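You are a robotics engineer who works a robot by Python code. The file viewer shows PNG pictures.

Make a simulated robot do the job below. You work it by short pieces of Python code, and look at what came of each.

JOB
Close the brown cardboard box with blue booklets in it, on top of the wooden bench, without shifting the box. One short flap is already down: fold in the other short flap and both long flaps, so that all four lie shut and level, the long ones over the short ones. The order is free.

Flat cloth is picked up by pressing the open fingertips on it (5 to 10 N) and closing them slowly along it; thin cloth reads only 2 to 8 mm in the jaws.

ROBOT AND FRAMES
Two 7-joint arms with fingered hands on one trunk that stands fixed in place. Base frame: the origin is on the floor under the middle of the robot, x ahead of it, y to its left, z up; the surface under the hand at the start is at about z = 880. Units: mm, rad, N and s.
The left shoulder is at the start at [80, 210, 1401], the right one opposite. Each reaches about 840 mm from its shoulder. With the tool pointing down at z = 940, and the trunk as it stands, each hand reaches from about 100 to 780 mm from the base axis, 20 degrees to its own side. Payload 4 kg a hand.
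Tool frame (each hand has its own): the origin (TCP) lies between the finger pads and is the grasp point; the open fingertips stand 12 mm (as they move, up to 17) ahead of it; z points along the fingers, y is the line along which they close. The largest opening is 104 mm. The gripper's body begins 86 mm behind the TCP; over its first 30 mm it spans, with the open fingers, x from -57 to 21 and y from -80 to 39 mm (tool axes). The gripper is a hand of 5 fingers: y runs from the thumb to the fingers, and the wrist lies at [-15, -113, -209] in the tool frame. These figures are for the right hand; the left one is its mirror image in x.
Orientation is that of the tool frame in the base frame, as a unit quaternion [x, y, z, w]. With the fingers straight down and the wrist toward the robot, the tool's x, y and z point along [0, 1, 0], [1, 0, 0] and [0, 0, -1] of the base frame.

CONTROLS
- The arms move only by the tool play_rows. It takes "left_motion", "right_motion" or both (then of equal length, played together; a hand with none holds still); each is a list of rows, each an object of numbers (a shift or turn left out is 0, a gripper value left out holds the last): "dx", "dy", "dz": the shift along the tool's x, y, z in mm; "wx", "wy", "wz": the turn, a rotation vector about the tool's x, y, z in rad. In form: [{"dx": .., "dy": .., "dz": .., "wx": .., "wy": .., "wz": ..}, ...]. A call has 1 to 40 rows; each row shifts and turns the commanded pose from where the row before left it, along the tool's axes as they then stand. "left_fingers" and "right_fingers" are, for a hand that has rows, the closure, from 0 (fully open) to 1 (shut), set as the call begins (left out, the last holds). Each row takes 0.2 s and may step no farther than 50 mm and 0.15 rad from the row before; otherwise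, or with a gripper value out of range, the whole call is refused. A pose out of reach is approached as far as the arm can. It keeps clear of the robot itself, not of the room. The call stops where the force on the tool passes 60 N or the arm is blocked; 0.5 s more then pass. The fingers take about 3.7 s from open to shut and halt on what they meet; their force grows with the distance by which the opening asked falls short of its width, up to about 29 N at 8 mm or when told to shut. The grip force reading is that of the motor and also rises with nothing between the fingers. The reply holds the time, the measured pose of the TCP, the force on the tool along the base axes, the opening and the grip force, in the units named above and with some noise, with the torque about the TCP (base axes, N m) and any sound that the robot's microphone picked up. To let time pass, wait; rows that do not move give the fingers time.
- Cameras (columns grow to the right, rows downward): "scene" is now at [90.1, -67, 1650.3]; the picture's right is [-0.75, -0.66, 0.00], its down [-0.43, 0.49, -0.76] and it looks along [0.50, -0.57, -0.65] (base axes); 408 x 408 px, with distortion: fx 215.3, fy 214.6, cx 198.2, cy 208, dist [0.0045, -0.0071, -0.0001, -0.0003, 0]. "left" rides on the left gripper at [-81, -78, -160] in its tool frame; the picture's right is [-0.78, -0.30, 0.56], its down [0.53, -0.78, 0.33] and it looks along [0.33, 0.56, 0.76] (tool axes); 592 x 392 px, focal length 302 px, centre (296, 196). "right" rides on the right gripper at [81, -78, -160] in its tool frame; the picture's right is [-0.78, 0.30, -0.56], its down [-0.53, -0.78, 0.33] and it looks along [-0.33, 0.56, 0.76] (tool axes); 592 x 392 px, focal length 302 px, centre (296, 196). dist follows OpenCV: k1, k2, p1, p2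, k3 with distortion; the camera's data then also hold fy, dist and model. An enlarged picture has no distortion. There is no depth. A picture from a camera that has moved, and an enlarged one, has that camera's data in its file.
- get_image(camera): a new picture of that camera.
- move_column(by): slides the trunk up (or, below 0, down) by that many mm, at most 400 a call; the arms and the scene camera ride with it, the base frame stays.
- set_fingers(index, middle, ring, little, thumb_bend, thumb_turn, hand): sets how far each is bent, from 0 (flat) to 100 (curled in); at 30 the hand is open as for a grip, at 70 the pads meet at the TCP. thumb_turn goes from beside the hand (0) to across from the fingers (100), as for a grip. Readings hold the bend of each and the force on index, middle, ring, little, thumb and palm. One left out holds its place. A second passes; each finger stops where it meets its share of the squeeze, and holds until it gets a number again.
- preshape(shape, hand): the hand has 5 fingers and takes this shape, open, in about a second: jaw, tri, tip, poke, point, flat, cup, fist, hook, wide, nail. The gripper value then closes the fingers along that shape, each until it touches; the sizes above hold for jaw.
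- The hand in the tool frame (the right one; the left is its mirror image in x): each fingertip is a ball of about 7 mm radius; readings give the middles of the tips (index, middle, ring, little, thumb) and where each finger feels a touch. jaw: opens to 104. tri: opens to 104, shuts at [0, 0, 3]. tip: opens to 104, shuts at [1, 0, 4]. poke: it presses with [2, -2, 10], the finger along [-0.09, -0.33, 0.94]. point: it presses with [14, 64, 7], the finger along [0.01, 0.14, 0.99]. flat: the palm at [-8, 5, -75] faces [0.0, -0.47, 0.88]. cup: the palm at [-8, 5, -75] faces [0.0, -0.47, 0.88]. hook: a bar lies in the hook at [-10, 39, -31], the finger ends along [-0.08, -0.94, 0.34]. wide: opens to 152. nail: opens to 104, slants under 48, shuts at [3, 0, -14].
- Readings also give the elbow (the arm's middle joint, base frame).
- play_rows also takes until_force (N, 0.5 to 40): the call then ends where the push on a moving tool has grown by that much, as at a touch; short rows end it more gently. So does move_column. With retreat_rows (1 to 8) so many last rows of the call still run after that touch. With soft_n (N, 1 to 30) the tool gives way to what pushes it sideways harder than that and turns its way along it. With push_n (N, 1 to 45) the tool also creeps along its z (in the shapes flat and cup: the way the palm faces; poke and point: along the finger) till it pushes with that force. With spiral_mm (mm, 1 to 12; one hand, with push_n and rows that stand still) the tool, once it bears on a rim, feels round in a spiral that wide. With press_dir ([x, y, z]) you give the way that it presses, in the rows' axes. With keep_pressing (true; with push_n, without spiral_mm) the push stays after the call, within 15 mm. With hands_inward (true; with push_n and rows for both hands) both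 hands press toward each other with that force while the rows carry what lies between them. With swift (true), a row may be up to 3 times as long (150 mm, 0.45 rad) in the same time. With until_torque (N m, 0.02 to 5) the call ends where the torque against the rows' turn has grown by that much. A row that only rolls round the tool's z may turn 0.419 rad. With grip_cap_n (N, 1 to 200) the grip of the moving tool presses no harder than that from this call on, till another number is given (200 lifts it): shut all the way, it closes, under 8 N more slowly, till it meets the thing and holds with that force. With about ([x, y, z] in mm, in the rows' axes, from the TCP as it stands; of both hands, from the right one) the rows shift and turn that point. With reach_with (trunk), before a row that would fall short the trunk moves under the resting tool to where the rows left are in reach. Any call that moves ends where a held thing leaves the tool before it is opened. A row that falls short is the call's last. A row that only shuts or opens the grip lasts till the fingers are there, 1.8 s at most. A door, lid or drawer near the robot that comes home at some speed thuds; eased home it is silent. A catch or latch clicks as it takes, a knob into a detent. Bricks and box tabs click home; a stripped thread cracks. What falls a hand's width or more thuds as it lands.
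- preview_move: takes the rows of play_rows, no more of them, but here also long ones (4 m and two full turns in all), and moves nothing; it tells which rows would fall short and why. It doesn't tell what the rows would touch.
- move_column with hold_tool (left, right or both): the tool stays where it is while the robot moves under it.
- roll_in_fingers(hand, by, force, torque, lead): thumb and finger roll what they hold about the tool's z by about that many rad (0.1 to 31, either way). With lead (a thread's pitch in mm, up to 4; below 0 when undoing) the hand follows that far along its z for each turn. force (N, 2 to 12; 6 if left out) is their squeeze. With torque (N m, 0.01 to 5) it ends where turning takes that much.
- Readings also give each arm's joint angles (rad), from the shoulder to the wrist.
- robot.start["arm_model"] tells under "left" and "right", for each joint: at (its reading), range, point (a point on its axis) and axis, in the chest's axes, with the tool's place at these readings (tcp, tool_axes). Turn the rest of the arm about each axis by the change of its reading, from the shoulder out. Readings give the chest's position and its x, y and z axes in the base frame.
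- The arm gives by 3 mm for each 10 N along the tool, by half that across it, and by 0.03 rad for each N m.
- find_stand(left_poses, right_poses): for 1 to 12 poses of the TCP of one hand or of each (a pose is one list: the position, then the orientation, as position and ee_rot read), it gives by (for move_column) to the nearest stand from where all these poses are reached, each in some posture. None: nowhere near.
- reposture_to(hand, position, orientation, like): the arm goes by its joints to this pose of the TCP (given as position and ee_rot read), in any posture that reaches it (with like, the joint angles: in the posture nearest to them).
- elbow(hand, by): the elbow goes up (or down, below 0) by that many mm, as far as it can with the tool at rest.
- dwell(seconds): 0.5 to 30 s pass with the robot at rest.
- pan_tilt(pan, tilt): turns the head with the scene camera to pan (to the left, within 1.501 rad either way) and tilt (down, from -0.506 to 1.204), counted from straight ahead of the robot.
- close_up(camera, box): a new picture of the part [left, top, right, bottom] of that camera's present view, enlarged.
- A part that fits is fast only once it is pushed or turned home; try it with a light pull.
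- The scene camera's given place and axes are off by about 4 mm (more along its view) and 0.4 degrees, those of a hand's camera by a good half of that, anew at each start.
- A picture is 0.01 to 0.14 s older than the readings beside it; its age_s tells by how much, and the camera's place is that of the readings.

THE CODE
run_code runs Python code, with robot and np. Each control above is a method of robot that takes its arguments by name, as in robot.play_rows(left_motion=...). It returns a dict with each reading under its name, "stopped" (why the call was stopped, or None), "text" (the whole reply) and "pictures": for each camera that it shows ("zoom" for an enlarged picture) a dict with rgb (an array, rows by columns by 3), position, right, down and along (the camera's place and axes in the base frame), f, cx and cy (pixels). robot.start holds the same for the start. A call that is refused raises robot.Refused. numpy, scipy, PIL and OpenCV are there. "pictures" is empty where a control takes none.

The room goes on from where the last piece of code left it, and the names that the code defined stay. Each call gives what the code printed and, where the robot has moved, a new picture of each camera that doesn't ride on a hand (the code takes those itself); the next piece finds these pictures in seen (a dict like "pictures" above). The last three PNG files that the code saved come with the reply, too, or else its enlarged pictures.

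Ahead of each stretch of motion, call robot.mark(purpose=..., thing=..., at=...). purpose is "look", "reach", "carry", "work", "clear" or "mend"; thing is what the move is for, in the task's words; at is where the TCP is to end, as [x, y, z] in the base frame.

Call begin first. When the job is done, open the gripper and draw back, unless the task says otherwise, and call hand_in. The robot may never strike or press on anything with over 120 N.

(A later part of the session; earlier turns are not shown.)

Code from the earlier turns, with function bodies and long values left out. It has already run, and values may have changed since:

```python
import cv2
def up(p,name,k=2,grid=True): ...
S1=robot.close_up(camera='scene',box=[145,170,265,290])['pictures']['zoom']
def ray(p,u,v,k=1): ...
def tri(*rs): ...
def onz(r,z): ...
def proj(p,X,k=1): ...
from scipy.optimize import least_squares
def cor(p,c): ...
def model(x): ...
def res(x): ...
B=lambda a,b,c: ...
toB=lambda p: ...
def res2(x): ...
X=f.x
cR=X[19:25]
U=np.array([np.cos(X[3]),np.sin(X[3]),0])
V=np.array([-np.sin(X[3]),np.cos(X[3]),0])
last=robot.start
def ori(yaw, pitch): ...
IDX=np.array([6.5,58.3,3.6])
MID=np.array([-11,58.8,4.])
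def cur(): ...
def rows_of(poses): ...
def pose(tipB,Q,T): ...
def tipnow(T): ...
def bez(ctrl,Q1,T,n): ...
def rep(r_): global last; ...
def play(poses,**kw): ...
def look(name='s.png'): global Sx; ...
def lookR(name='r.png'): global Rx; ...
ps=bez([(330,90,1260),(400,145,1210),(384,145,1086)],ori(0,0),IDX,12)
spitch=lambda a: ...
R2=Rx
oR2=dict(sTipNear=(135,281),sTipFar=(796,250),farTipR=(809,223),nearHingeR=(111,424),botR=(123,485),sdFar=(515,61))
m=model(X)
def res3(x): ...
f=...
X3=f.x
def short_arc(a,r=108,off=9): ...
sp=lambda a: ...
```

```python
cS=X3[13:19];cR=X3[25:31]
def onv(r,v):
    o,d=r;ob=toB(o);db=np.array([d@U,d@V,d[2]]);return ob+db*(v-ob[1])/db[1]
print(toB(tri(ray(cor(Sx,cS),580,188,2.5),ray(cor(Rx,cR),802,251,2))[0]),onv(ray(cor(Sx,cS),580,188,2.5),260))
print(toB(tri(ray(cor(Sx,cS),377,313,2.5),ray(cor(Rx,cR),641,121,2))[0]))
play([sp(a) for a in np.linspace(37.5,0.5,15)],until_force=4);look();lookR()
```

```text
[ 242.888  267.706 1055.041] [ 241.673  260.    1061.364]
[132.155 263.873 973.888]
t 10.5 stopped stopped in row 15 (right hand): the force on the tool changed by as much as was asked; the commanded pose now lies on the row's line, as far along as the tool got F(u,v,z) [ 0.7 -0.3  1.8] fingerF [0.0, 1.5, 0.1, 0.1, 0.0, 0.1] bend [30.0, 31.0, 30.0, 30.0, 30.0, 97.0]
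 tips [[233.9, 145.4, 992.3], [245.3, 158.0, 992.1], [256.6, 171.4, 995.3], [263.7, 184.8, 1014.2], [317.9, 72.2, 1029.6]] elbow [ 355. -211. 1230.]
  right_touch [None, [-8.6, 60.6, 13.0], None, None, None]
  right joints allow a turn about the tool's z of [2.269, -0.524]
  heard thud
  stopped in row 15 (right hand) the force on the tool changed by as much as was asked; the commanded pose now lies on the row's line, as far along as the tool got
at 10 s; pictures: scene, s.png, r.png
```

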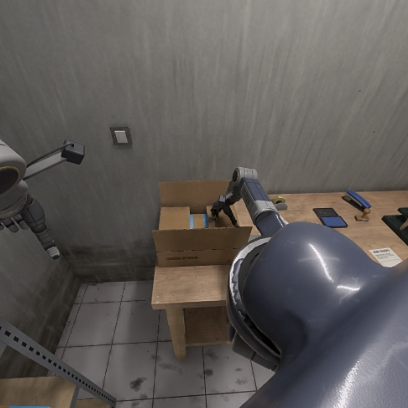

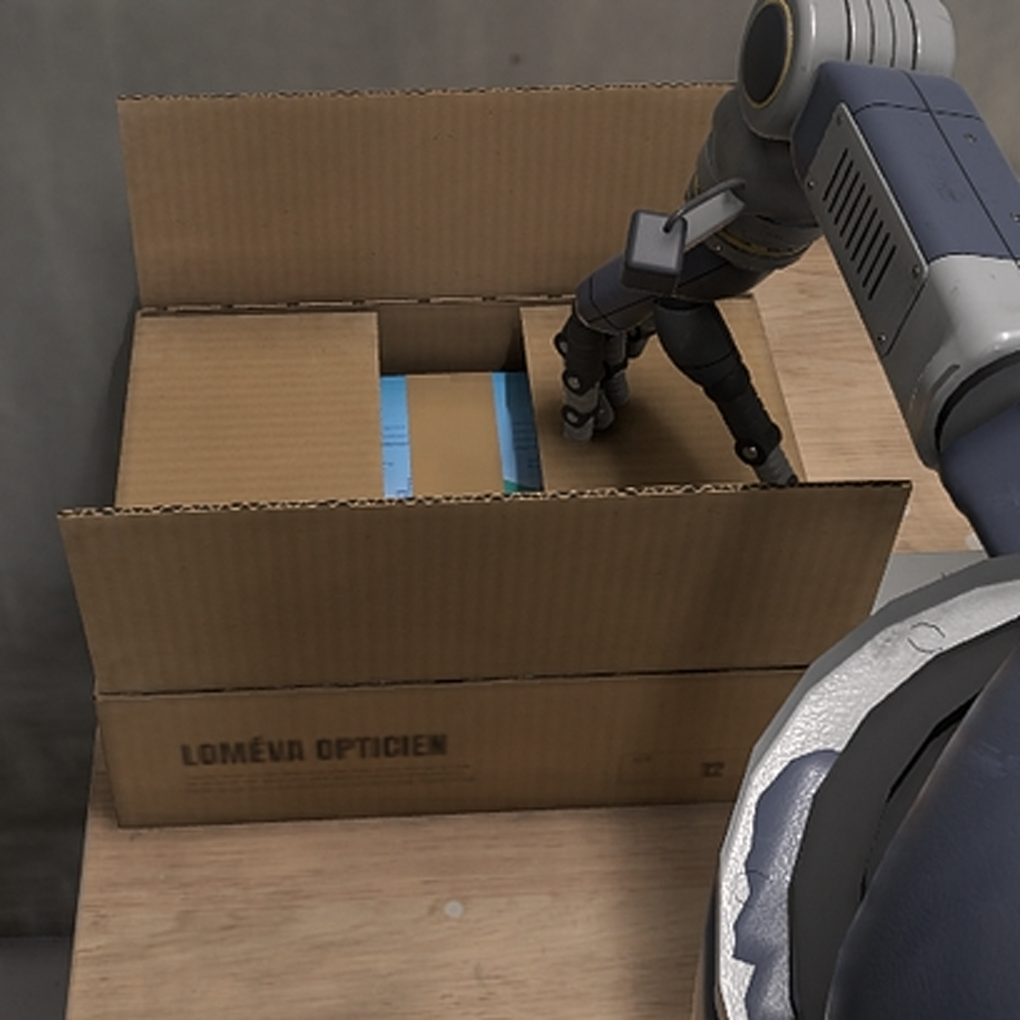

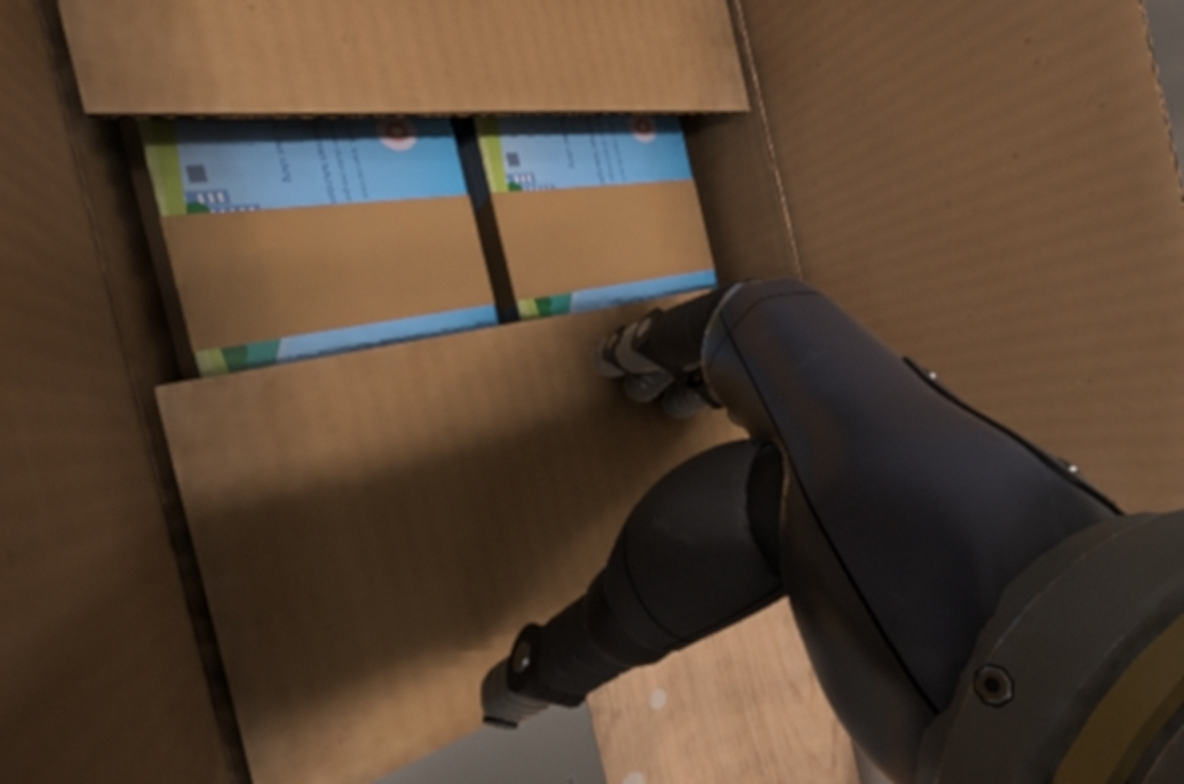

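```python
HP=np.array([[6.5,58,3.6],[-11,59,4],[-28,59,0],[-43,57,-19],[0,-60,2],[0,-55,-30],[0,-40,-70],[81,-78,-140],[21,-80,-100],[-57,-80,-100]])
def near_arc(a,r=108,off=10,u=185):
    a=np.radians(a);return (u,1+r*np.cos(a)-off*np.sin(a),984+r*np.sin(a)+off*np.cos(a))
def far_arc(a,r=110,off=10,u=185):
    a=np.radians(a);return (u,265-r*np.cos(a)+off*np.sin(a),984+r*np.sin(a)+off*np.cos(a))
npitch=lambda a:5+float(np.clip((95-a)/80,0,1)*10)
npz=lambda a:pose(near_arc(a),ori(-45,npitch(a)),MID)
ps=bez([(245,165,1170),(225,130,1210),(188,-60,1230),(185,-40,1089)],ori(-45,5),MID,14)
for p_,Q in ps:
    W=np.array([toB(p_+Q.apply(h)) for h in HP]);print(W[1].round(),W[4].round(),'clear of near flap',np.min(np.hypot(W[:,1]+14,np.maximum(W[:,2]-1114,0))).round())
rw=rows_of(ps);print(max(np.linalg.norm([r_['dx'],r_['dy'],r_['dz']]) for r_ in rw))
arc=[npz(a) for a in np.linspace(96,0,14)]
print(robot.preview_move(right_motion=rows_of(ps+arc))['text'])
```

```text
[ 246.  159. 1006.] [ 316.   70. 1043.] clear of near flap 83.0
[ 245.  159. 1028.] [ 312.   67. 1063.] clear of near flap 81.0
[ 244.  158. 1055.] [ 307.   62. 1089.] clear of near flap 76.0
[ 242.  155. 1087.] [ 299.   54. 1119.] clear of near flap 69.0
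[ 238.  145. 1122.] [ 288.   41. 1151.] clear of near flap 67.0
[ 232.  127. 1154.] [ 275.   18. 1181.] clear of near flap 75.0
[ 223.   97. 1178.] [ 258.  -15. 1203.] clear of near flap 89.0
[ 214.   60. 1189.] [ 240.  -54. 1211.] clear of near flap 101.0
[ 204.   23. 1187.] [ 222.  -93. 1207.] clear of near flap 80.0
[ 196.   -9. 1173.] [ 207. -126. 1191.] clear of near flap 60.0
[ 190.  -30. 1150.] [ 194. -149. 1166.] clear of near flap 40.0
[ 187.  -40. 1125.] [ 184. -158. 1139.] clear of near flap 28.0
[ 185.  -41. 1103.] [ 178. -160. 1117.] clear of near flap 26.0
[ 185.  -40. 1089.] [ 175. -158. 1101.] clear of near flap 25.0
41.0874569555404
every row is in reach
right fingertips at the last pose, as now bent (base frame): [[496.0, -547.0, 995.0], [484.0, -559.0, 994.0], [473.0, -572.0, 998.0], [465.0, -585.0, 1017.0], [412.0, -471.0, 1026.0]]
at 10 s; pictures: scene
```

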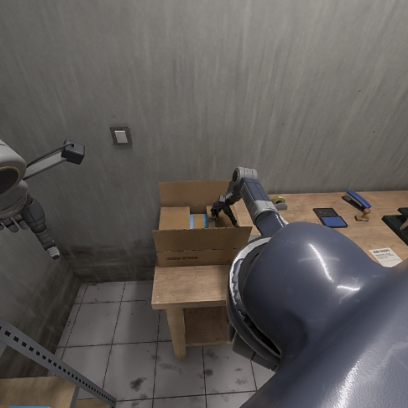

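```python
robot.mark(purpose='reach',thing='the near long flap',at=ps[-1][0].tolist())
play(ps);look();lookR();print(last['right_joint angles'])
```

```text
t 14.2 stopped None F(u,v,z) [0.3 0.3 0.5] fingerF [0.0, 0.0, 0.0, 0.0, 0.1, 0.0] bend [30.0, 30.0, 30.0, 30.0, 30.0, 97.0]
 tips [[168.6, -42.9, 1088.2], [185.9, -41.4, 1087.5], [203.0, -41.3, 1092.0], [217.3, -40.9, 1111.5], [175.9, -159.4, 1101.2]] elbow [ 314. -386. 1114.]
  right joints allow a turn about the tool's z of [0.524, -4.014]
[1.705, 0.332, -1.22, 2.166, 0.115, -1.745, 0.415]
at 14 s; pictures: scene, s.png, r.png
```

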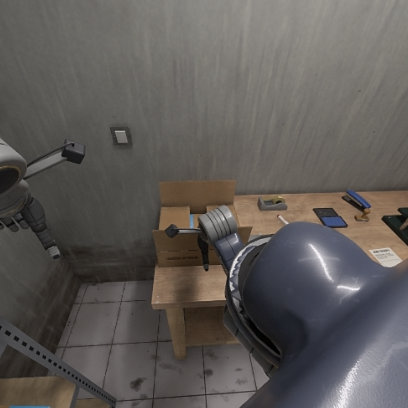

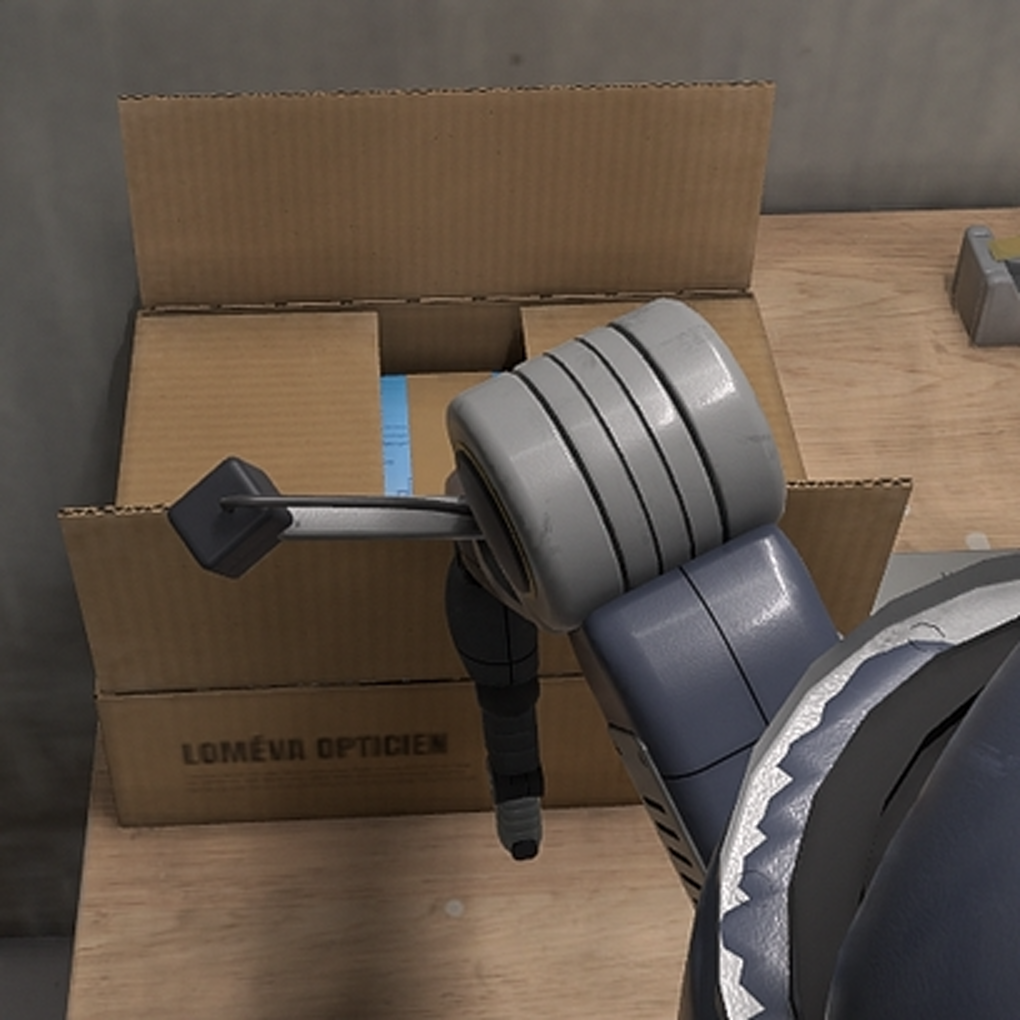

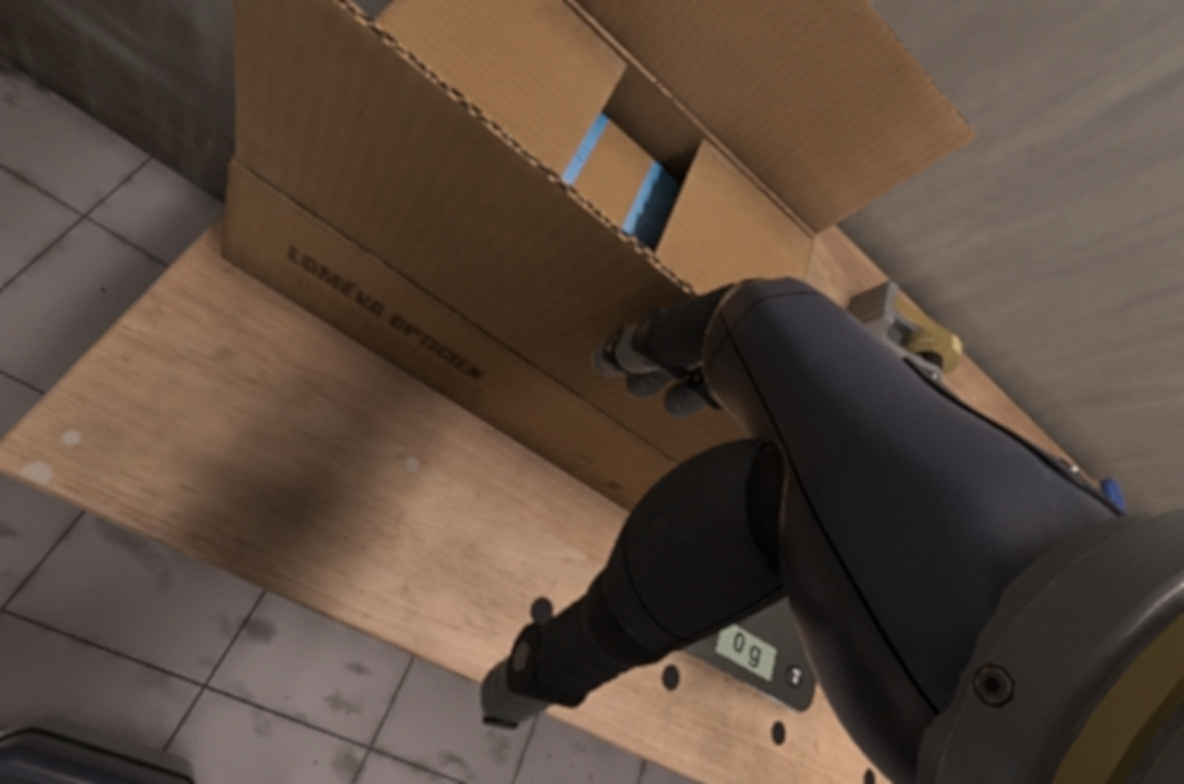

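```python
robot.mark(purpose='work',thing='the near long flap',at=npz(0)[0].tolist())
r_=play([npz(a) for a in [100,96,91,85,78,70,62,54,46,38,31,24,18,13,9]])
if r_['stopped'] is None and np.linalg.norm(r_['right_contact_force'])<3.5:
    play([npz(a) for a in [7,5.2,3.8,2.8,2,1.3,.6,0,-.6,-1.2,-1.8]],until_force=3)
look();lookR()
```

```text
t 17.6 stopped None F(u,v,z) [-0.3 -0.   1.1] fingerF [0.1, 0.2, 0.1, 0.0, 0.1, 0.1] bend [30.0, 30.0, 30.0, 30.0, 30.0, 97.0]
 tips [[168.3, 106.0, 1013.2], [185.6, 107.3, 1012.1], [202.8, 108.0, 1016.2], [217.3, 111.6, 1035.1], [175.4, -6.6, 1045.8]] elbow [ 330. -260. 1169.]
  right joints allow a turn about the tool's z of [1.92, -1.745]
t 19.7 stopped stopped in row 8 (right hand): the force on the tool changed by as much as was asked; the commanded pose now lies on the row's line, as far along as the tool got F(u,v,z) [ 0.4 -1.   1.1] fingerF [0.0, 0.7, 0.0, 0.1, 0.0, 0.1] bend [30.0, 30.0, 30.0, 30.0, 30.0, 97.0]
 tips [[167.3, 108.3, 997.6], [184.9, 108.6, 996.6], [201.8, 110.5, 1001.0], [216.1, 113.9, 1020.1], [174.4, -4.4, 1029.5]] elbow [ 326. -263. 1170.]
  right_touch [None, [-7.1, 61.9, 10.7], None, None, None]
  right joints allow a turn about the tool's z of [1.745, -1.745]
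  stopped in row 8 (right hand) the force on the tool changed by as much as was asked; the commanded pose now lies on the row's line, as far along as the tool got
at 20 s; pictures: scene, s.png, r.png
```

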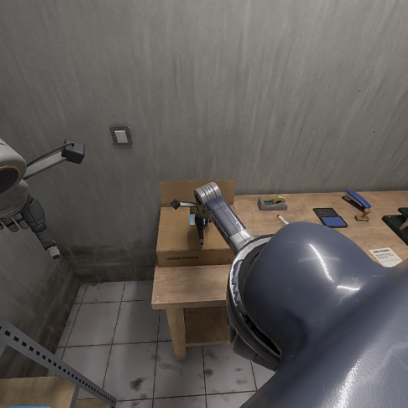

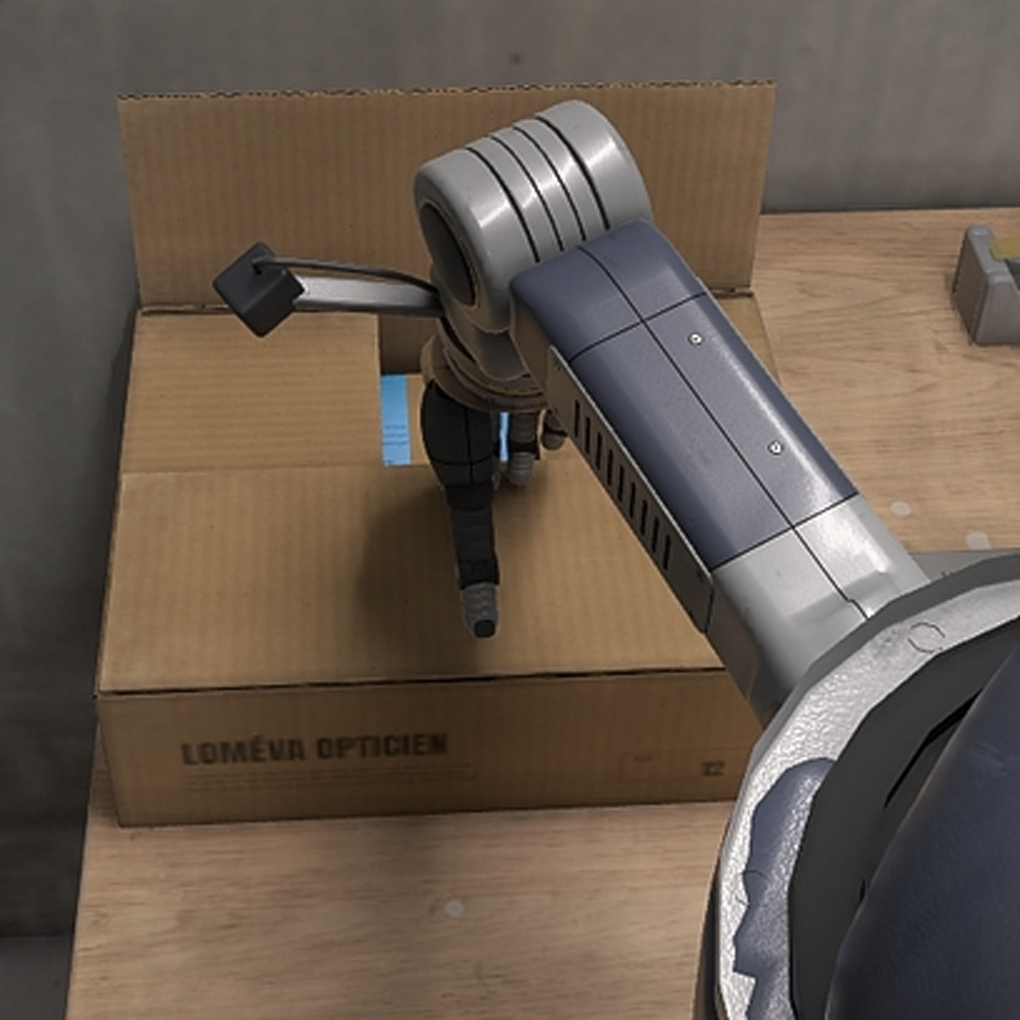

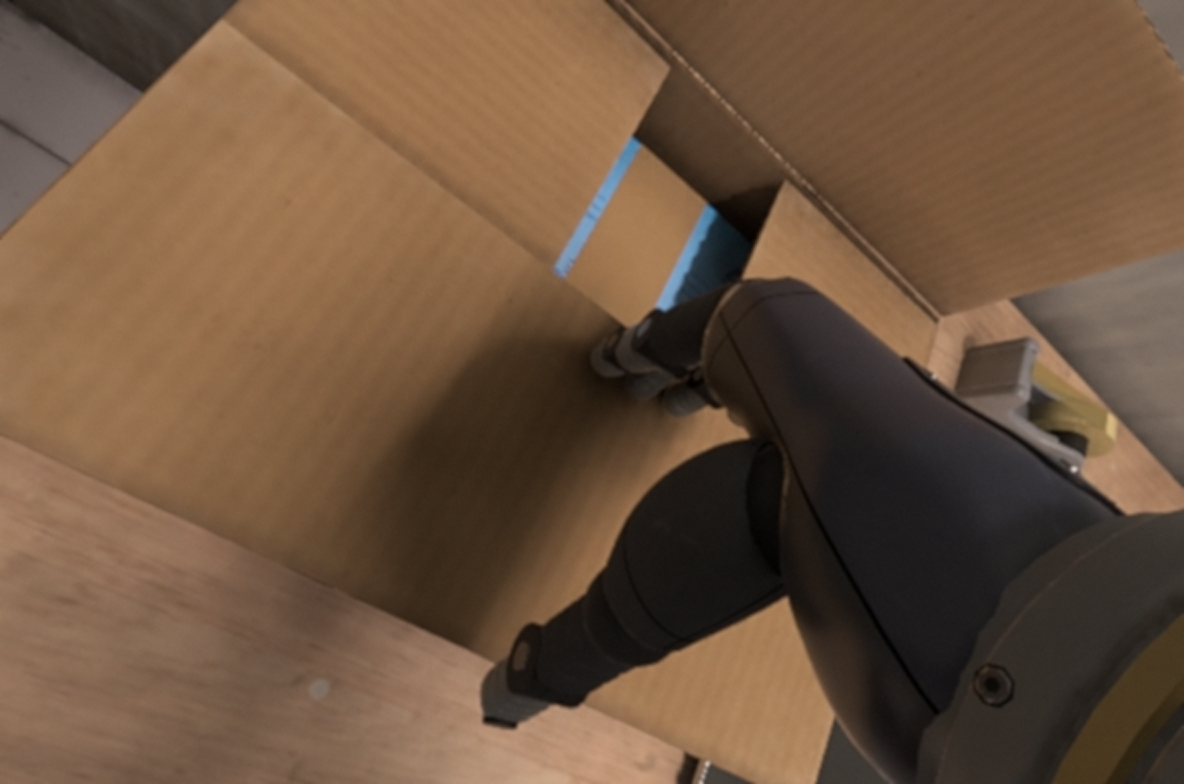

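```python
fpitch=lambda a:2+float(np.clip((100-a)/60,0,1)*13)
fpz=lambda a:pose(far_arc(a,r=107,off=11),ori(-45,fpitch(a)),MID)
ps=bez([(185,130,1130),(185,312,1235),(185,308,1089)],ori(-45,2),MID,12)
for p_,Q in ps:
    W=np.array([toB(p_+Q.apply(h)) for h in HP]);print(W[1].round(),'clear of far flap',np.min(np.hypot(W[:,1]-278,np.maximum(W[:,2]-1116,0))).round())
arc=[fpz(a) for a in np.linspace(100,0,14)]
pv=robot.preview_move(right_motion=rows_of(ps+arc))['text'];print(pv)
```

```text
[ 185.  112. 1011.] clear of far flap 162.0
[ 185.  118. 1031.] clear of far flap 156.0
[ 185.  130. 1057.] clear of far flap 145.0
[ 185.  147. 1084.] clear of far flap 129.0
[ 185.  169. 1110.] clear of far flap 108.0
[ 185.  197. 1134.] clear of far flap 83.0
[ 185.  228. 1152.] clear of far flap 62.0
[ 185.  262. 1160.] clear of far flap 46.0
[ 185.  291. 1148.] clear of far flap 35.0
[ 185.  305. 1124.] clear of far flap 27.0
[ 185.  308. 1103.] clear of far flap 29.0
[ 185.  308. 1089.] clear of far flap 29.0
every row is in reach
right fingertips at the last pose, as now bent (base frame): [[534.0, -580.0, 995.0], [522.0, -593.0, 994.0], [511.0, -606.0, 998.0], [502.0, -618.0, 1017.0], [449.0, -505.0, 1027.0]]
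at 20 s; pictures: scene
```

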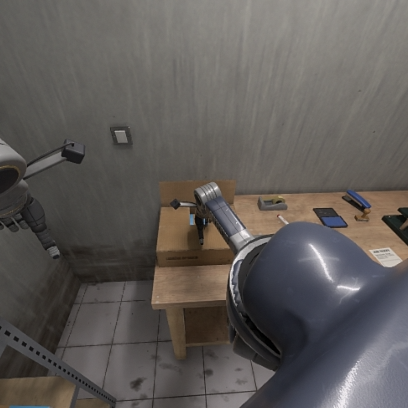

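```python
robot.mark(purpose='reach',thing='the far long flap',at=ps[-1][0].tolist())
play(ps);look();lookR();print(last['right_joint angles'])
```

```text
t 22.9 stopped None F(u,v,z) [-0.5 -0.1  0. ] fingerF [0.1, 0.0, 0.0, 0.0, 0.0, 0.0] bend [30.0, 30.0, 30.0, 30.0, 30.0, 97.0]
 tips [[166.5, 305.0, 1087.3], [184.0, 305.7, 1086.1], [201.0, 306.7, 1090.6], [215.6, 306.2, 1109.8], [174.7, 188.1, 1094.5]] elbow [ 267. -149. 1284.]
  right joints allow a turn about the tool's z of [0.698, -0.524]
[0.883, 1.223, -0.696, 0.485, 0.52, -1.012, 0.236]
at 23 s; pictures: scene, s.png, r.png
```

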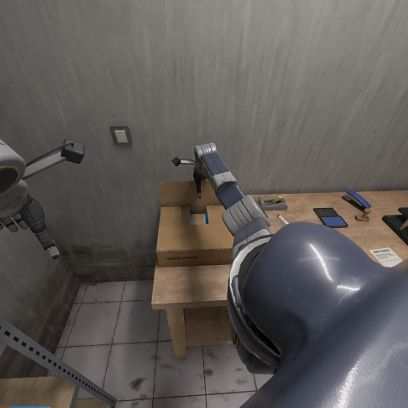

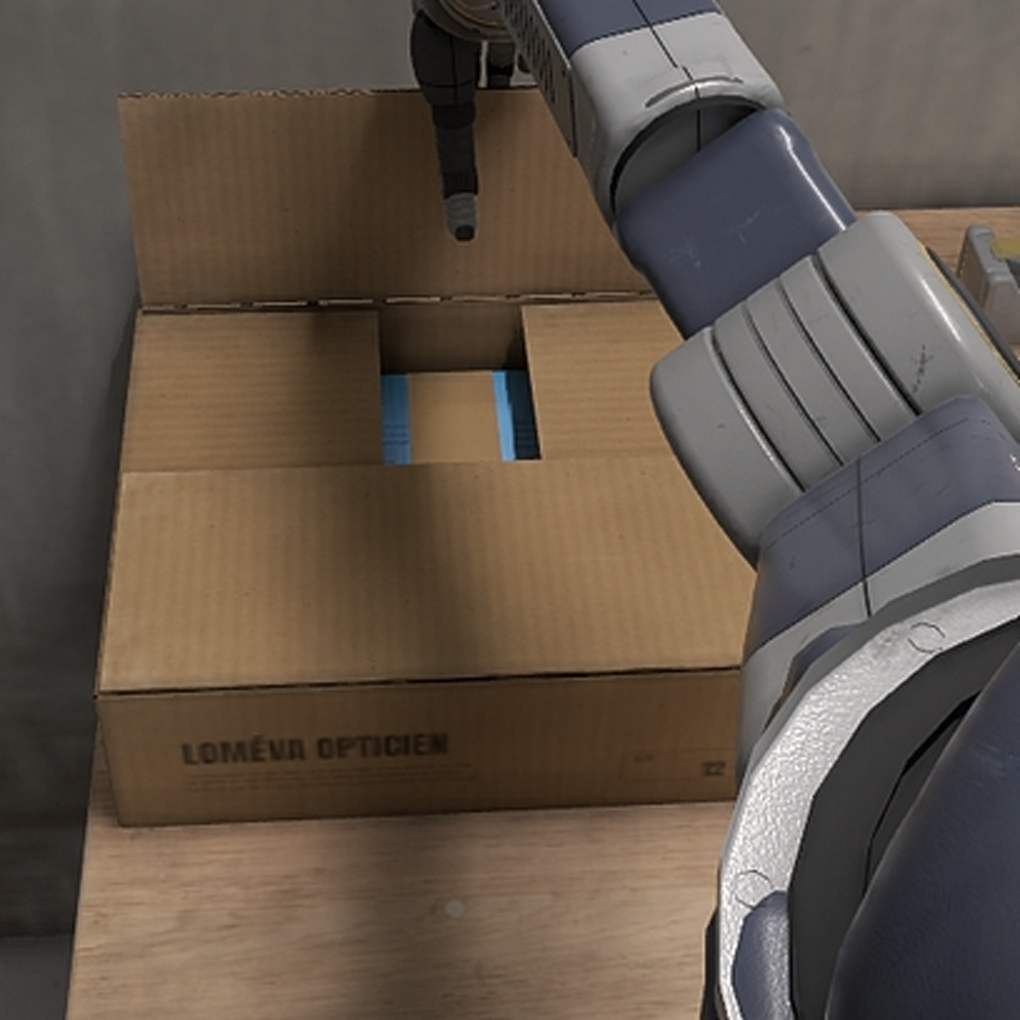

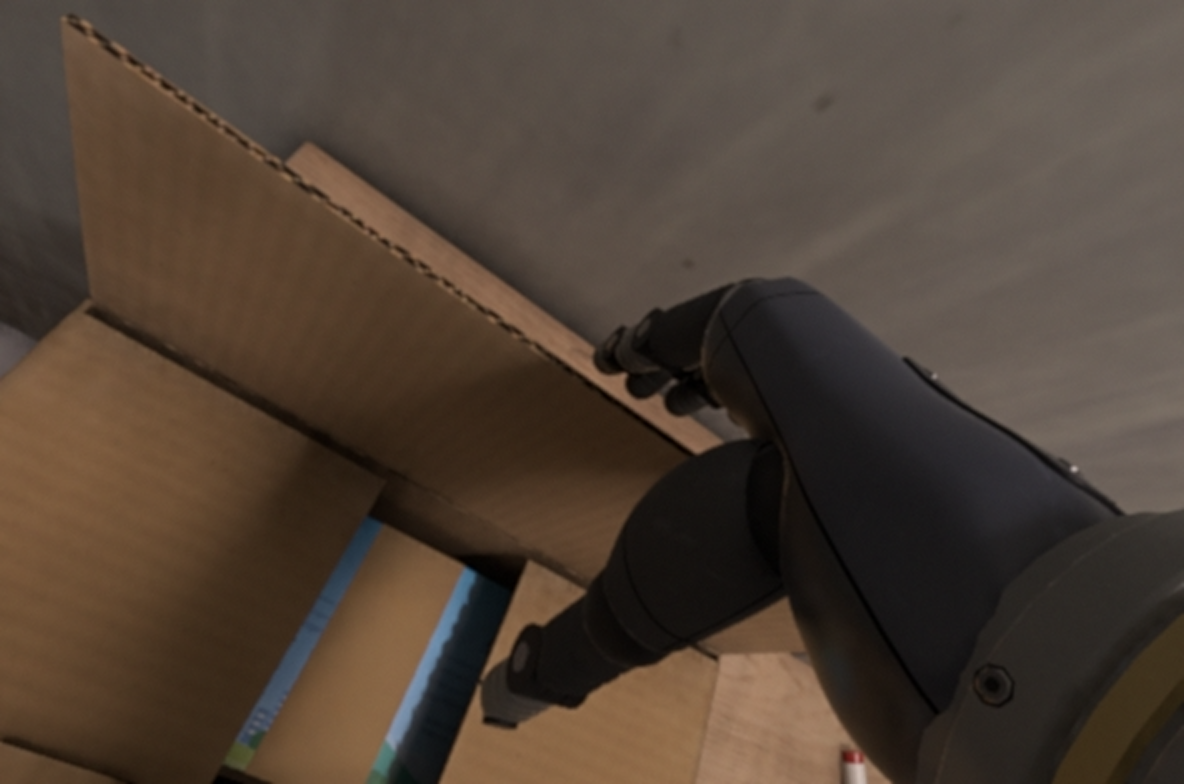

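```python
robot.mark(purpose='work',thing='the far long flap',at=fpz(0)[0].tolist())
r_=play([fpz(a) for a in [102,97,91,85,78,70,62,54,46,38,31,24,18,13,9]])
if r_['stopped'] is None and np.linalg.norm(r_['right_contact_force'])<3.5:
    play([fpz(a) for a in [7,5.2,3.6,2.4,1.5,.8,.1,-.5,-1.1,-1.7,-2.3]],until_force=3)
look();lookR()
```

```text
t 26.4 stopped None F(u,v,z) [ 0.  -0.8  0.3] fingerF [0.0, 0.1, 0.0, 0.1, 0.0, 0.0] bend [30.0, 30.0, 30.0, 30.0, 30.0, 97.0]
 tips [[167.2, 163.2, 1012.5], [185.1, 163.1, 1011.0], [202.1, 164.9, 1015.3], [216.4, 168.4, 1034.4], [174.4, 50.2, 1044.3]] elbow [ 314. -219. 1203.]
  right joints allow a turn about the tool's z of [1.396, -1.222]
t 28.8 stopped stopped in row 10 (right hand): the force on the tool changed by as much as was asked; the commanded pose now lies on the row's line, as far along as the tool got F(u,v,z) [0.7 0.1 0.7] fingerF [0.0, 1.0, 0.1, 0.0, 0.1, 0.0] bend [30.0, 30.0, 30.0, 30.0, 30.0, 97.0]
 tips [[165.6, 157.5, 997.4], [183.5, 157.4, 996.0], [200.5, 159.1, 1000.3], [214.9, 162.4, 1019.4], [172.3, 44.3, 1028.7]] elbow [ 314. -225. 1194.]
  right_touch [None, [-7.3, 62.2, 11.8], None, None, None]
  right joints allow a turn about the tool's z of [1.396, -1.222]
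  heard thud
  stopped in row 10 (right hand) the force on the tool changed by as much as was asked; the commanded pose now lies on the row's line, as far along as the tool got
at 29 s; pictures: scene, s.png, r.png
```

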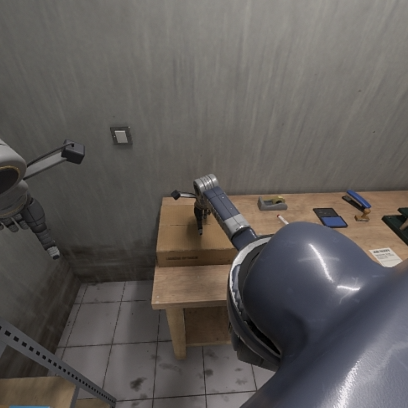

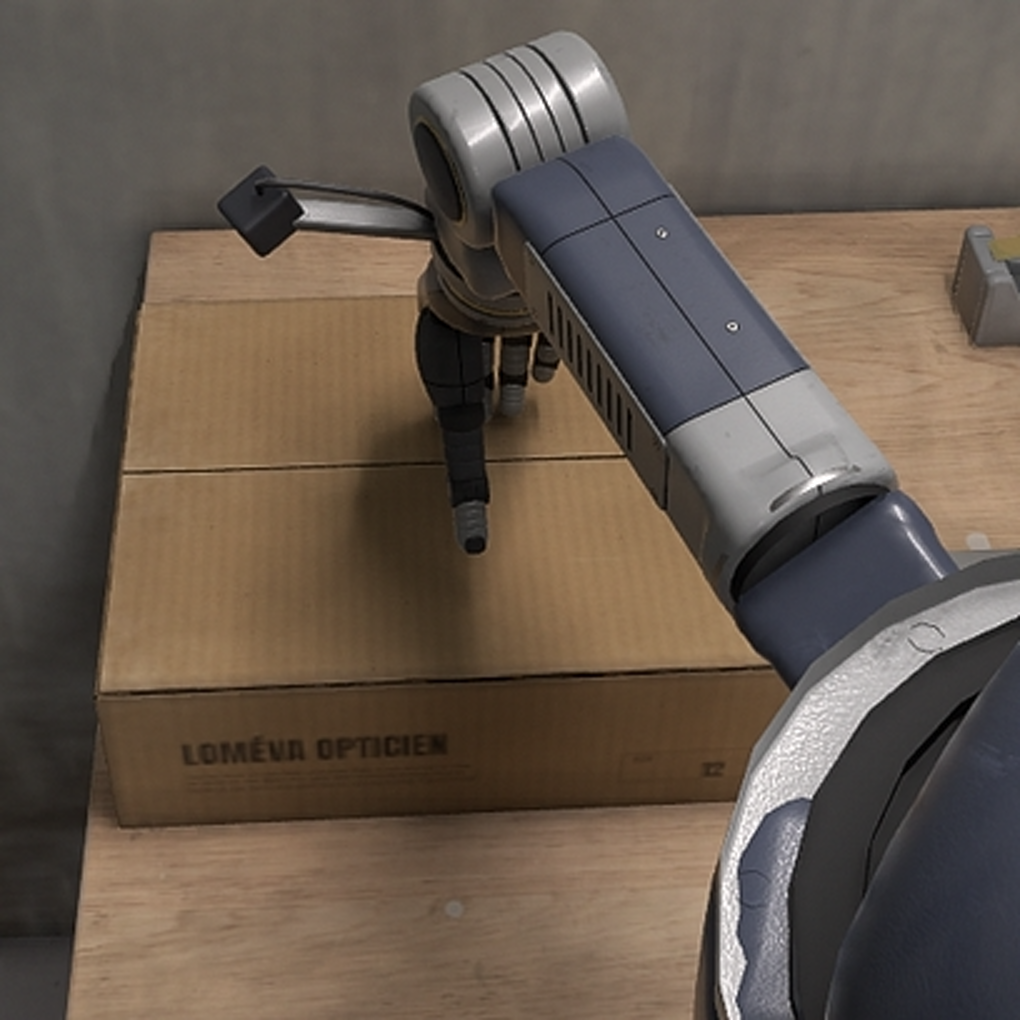

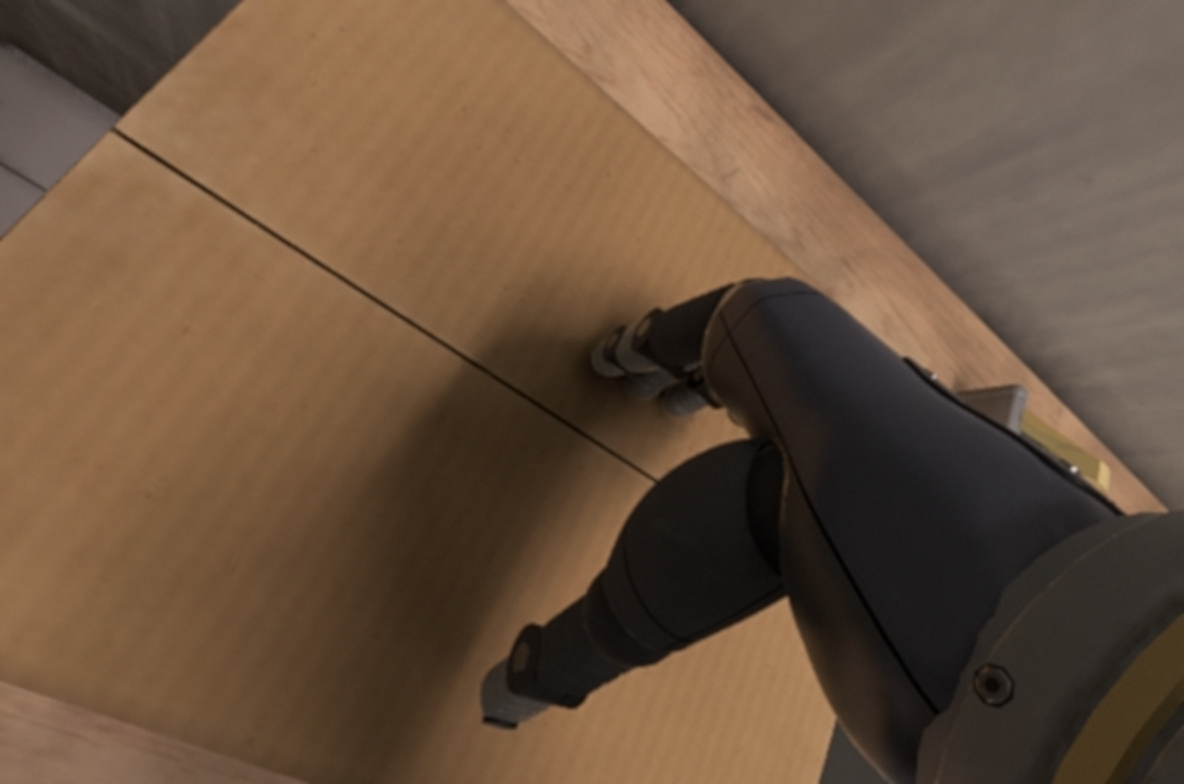

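```python
ps=bez([(190,150,1110),(310,40,1210)],ori(-20,5),MID,9)
pv=robot.preview_move(right_motion=rows_of(ps))['text'];print(pv)
if pv.startswith('every row'):
    robot.mark(purpose='clear',thing='the cardboard box',at=ps[-1][0].tolist())
    play(ps);look();lookR()
```

```text
every row is in reach
right fingertips at the last pose, as now bent (base frame): [[356.0, -584.0, 1211.0], [351.0, -600.0, 1210.0], [345.0, -616.0, 1214.0], [340.0, -630.0, 1233.0], [244.0, -550.0, 1223.0]]
t 31.2 stopped None F(u,v,z) [-0.1  0.1  0. ] fingerF [0.0, 0.0, 0.0, 0.0, 0.0, 0.0] bend [30.0, 30.0, 30.0, 30.0, 30.0, 97.0]
 tips [[294.8, 34.7, 1210.8], [310.7, 43.8, 1210.3], [325.8, 50.9, 1213.8], [338.6, 57.4, 1233.1], [351.9, -67.4, 1223.7]] elbow [ 416. -290. 1215.]
  right joints allow a turn about the tool's z of [2.094, -2.094]
at 31 s; pictures: scene, s.png, r.png
```

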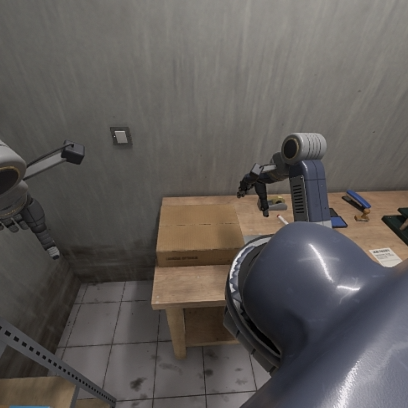

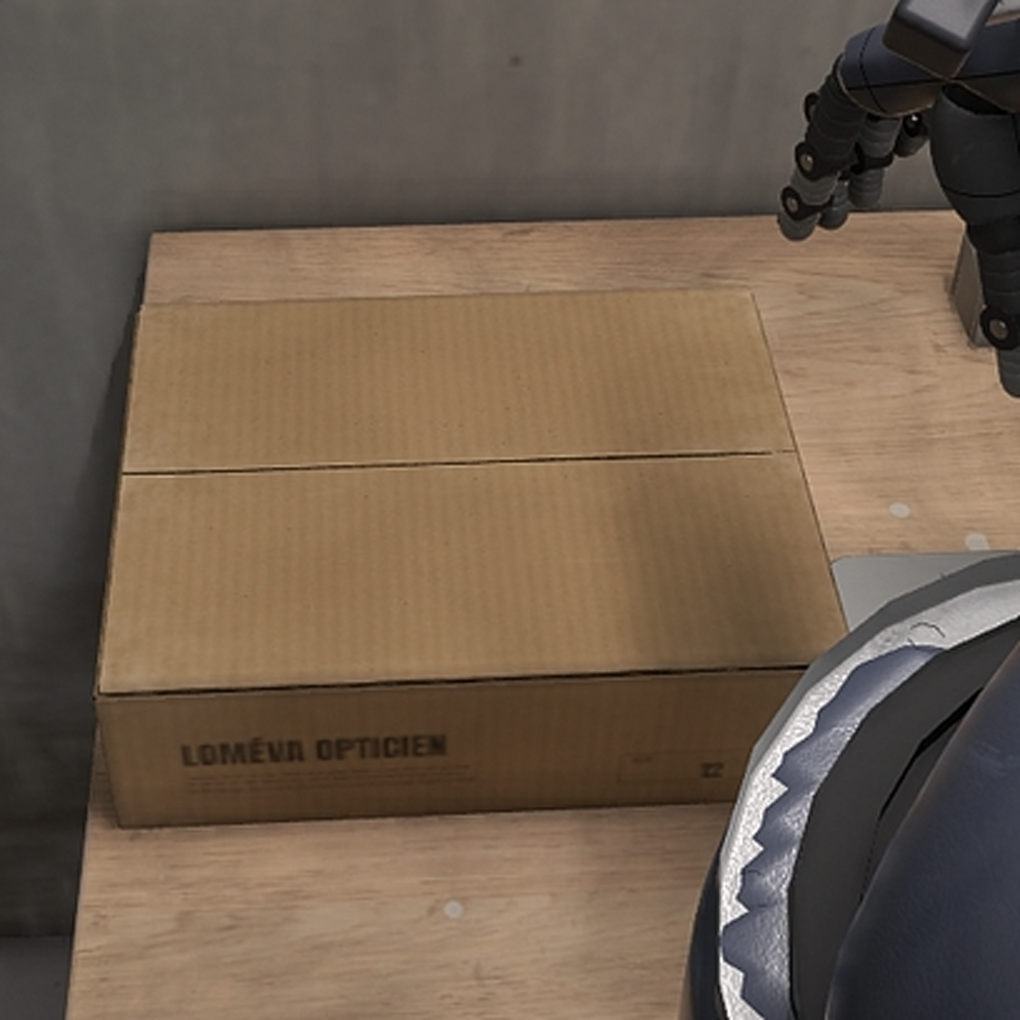

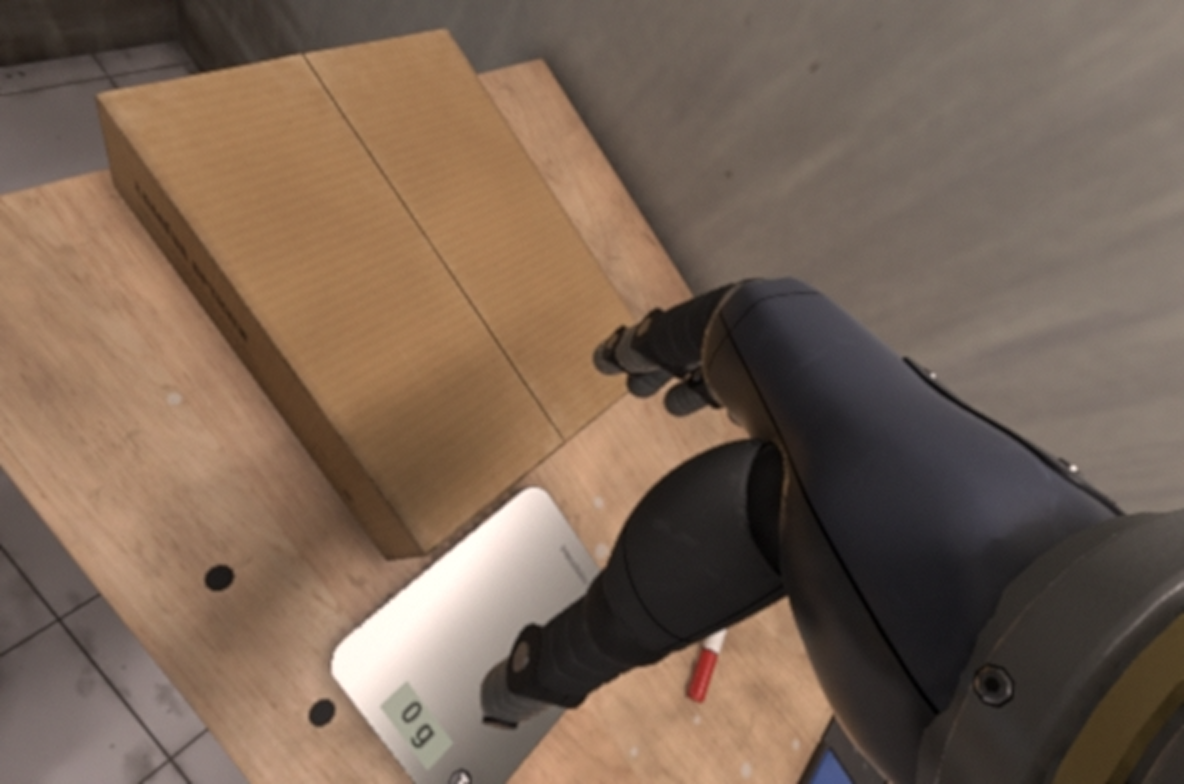

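```python
for n,(a,b) in {'nearL':((100,692),(98,95)),'seamL':((123,473),(304,54)),'farL':((141,305),(446,30)),'seamR':((795,450),(564,440))}.items():
    print(n,toB(tri(ray(cor(Sx,cS),*a,2.5),ray(cor(Rx,cR),*b,2))[0]).round(1))
Sa=Sx
robot.dwell(seconds=3);look()
g=lambda p,b:cv2.cvtColor(np.ascontiguousarray(p['rgb'][b[1]:b[3],b[0]:b[2]]),cv2.COLOR_RGB2GRAY).astype(np.float32)
print('box front vs start',cv2.phaseCorrelate(g(S1,(50,284,200,324)),g(Sx,(50,284,200,324))),'bench',cv2.phaseCorrelate(g(S1,(100,340,260,400)),g(Sx,(100,340,260,400))))
print('seam vs 3 s ago',cv2.phaseCorrelate(g(Sa,(35,150,330,230)),g(Sx,(35,150,330,230))))
```

```text
nearL [  2.4   1.2 978.9]
seamL [  1.7 136.6 980.8]
farL [  0.2 272.3 976.4]
seamR [344.3 133.1 986.1]
box front vs start ((-0.020196933017473384, 0.1787126544813411), 0.9029260536829631) bench ((-0.0037141918387533224, 0.2556106347602878), 0.7434106238683065)
seam vs 3 s ago ((0.001997746529326605, -0.004765755983527242), 0.9773933970133464)
at 34 s; pictures: scene, s.png
```

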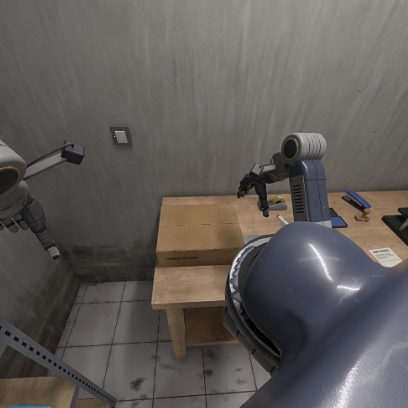

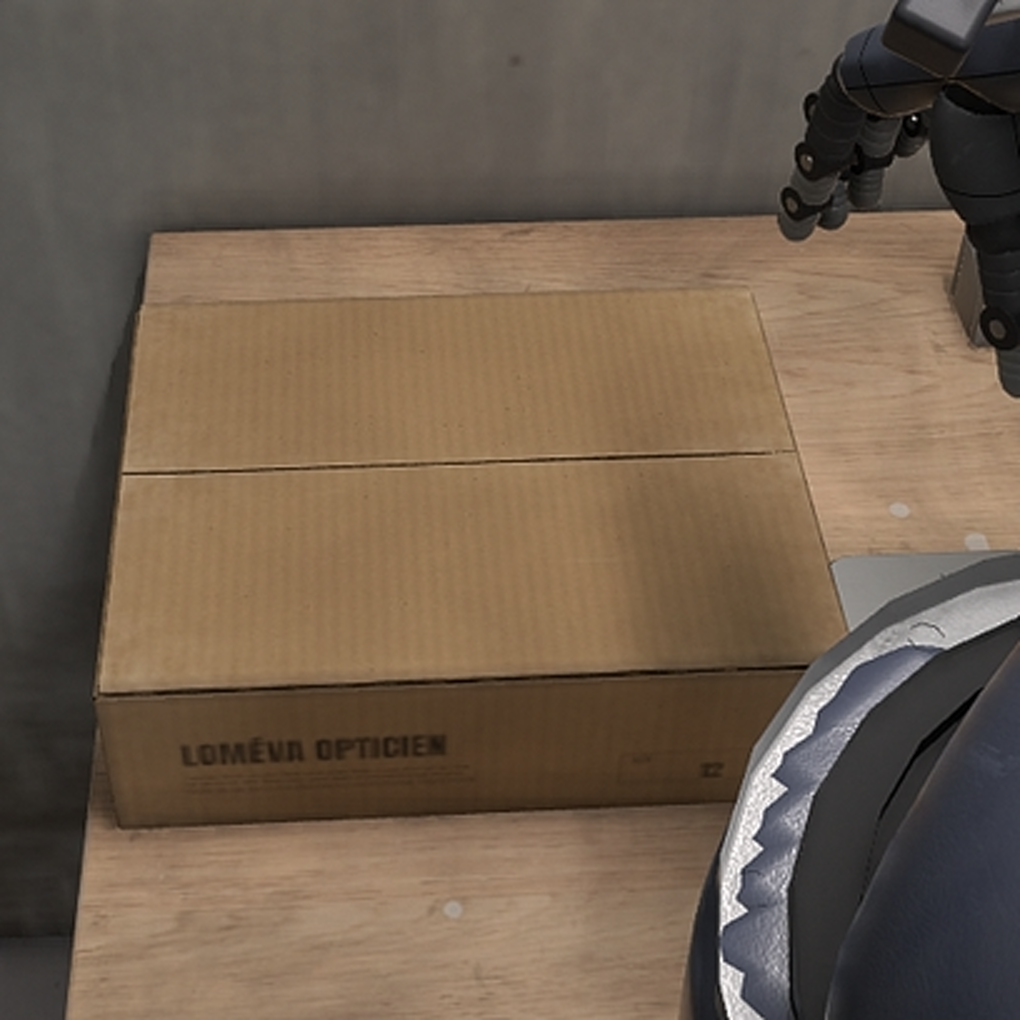

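Request:
hand_in()

```text
Handed in.
```

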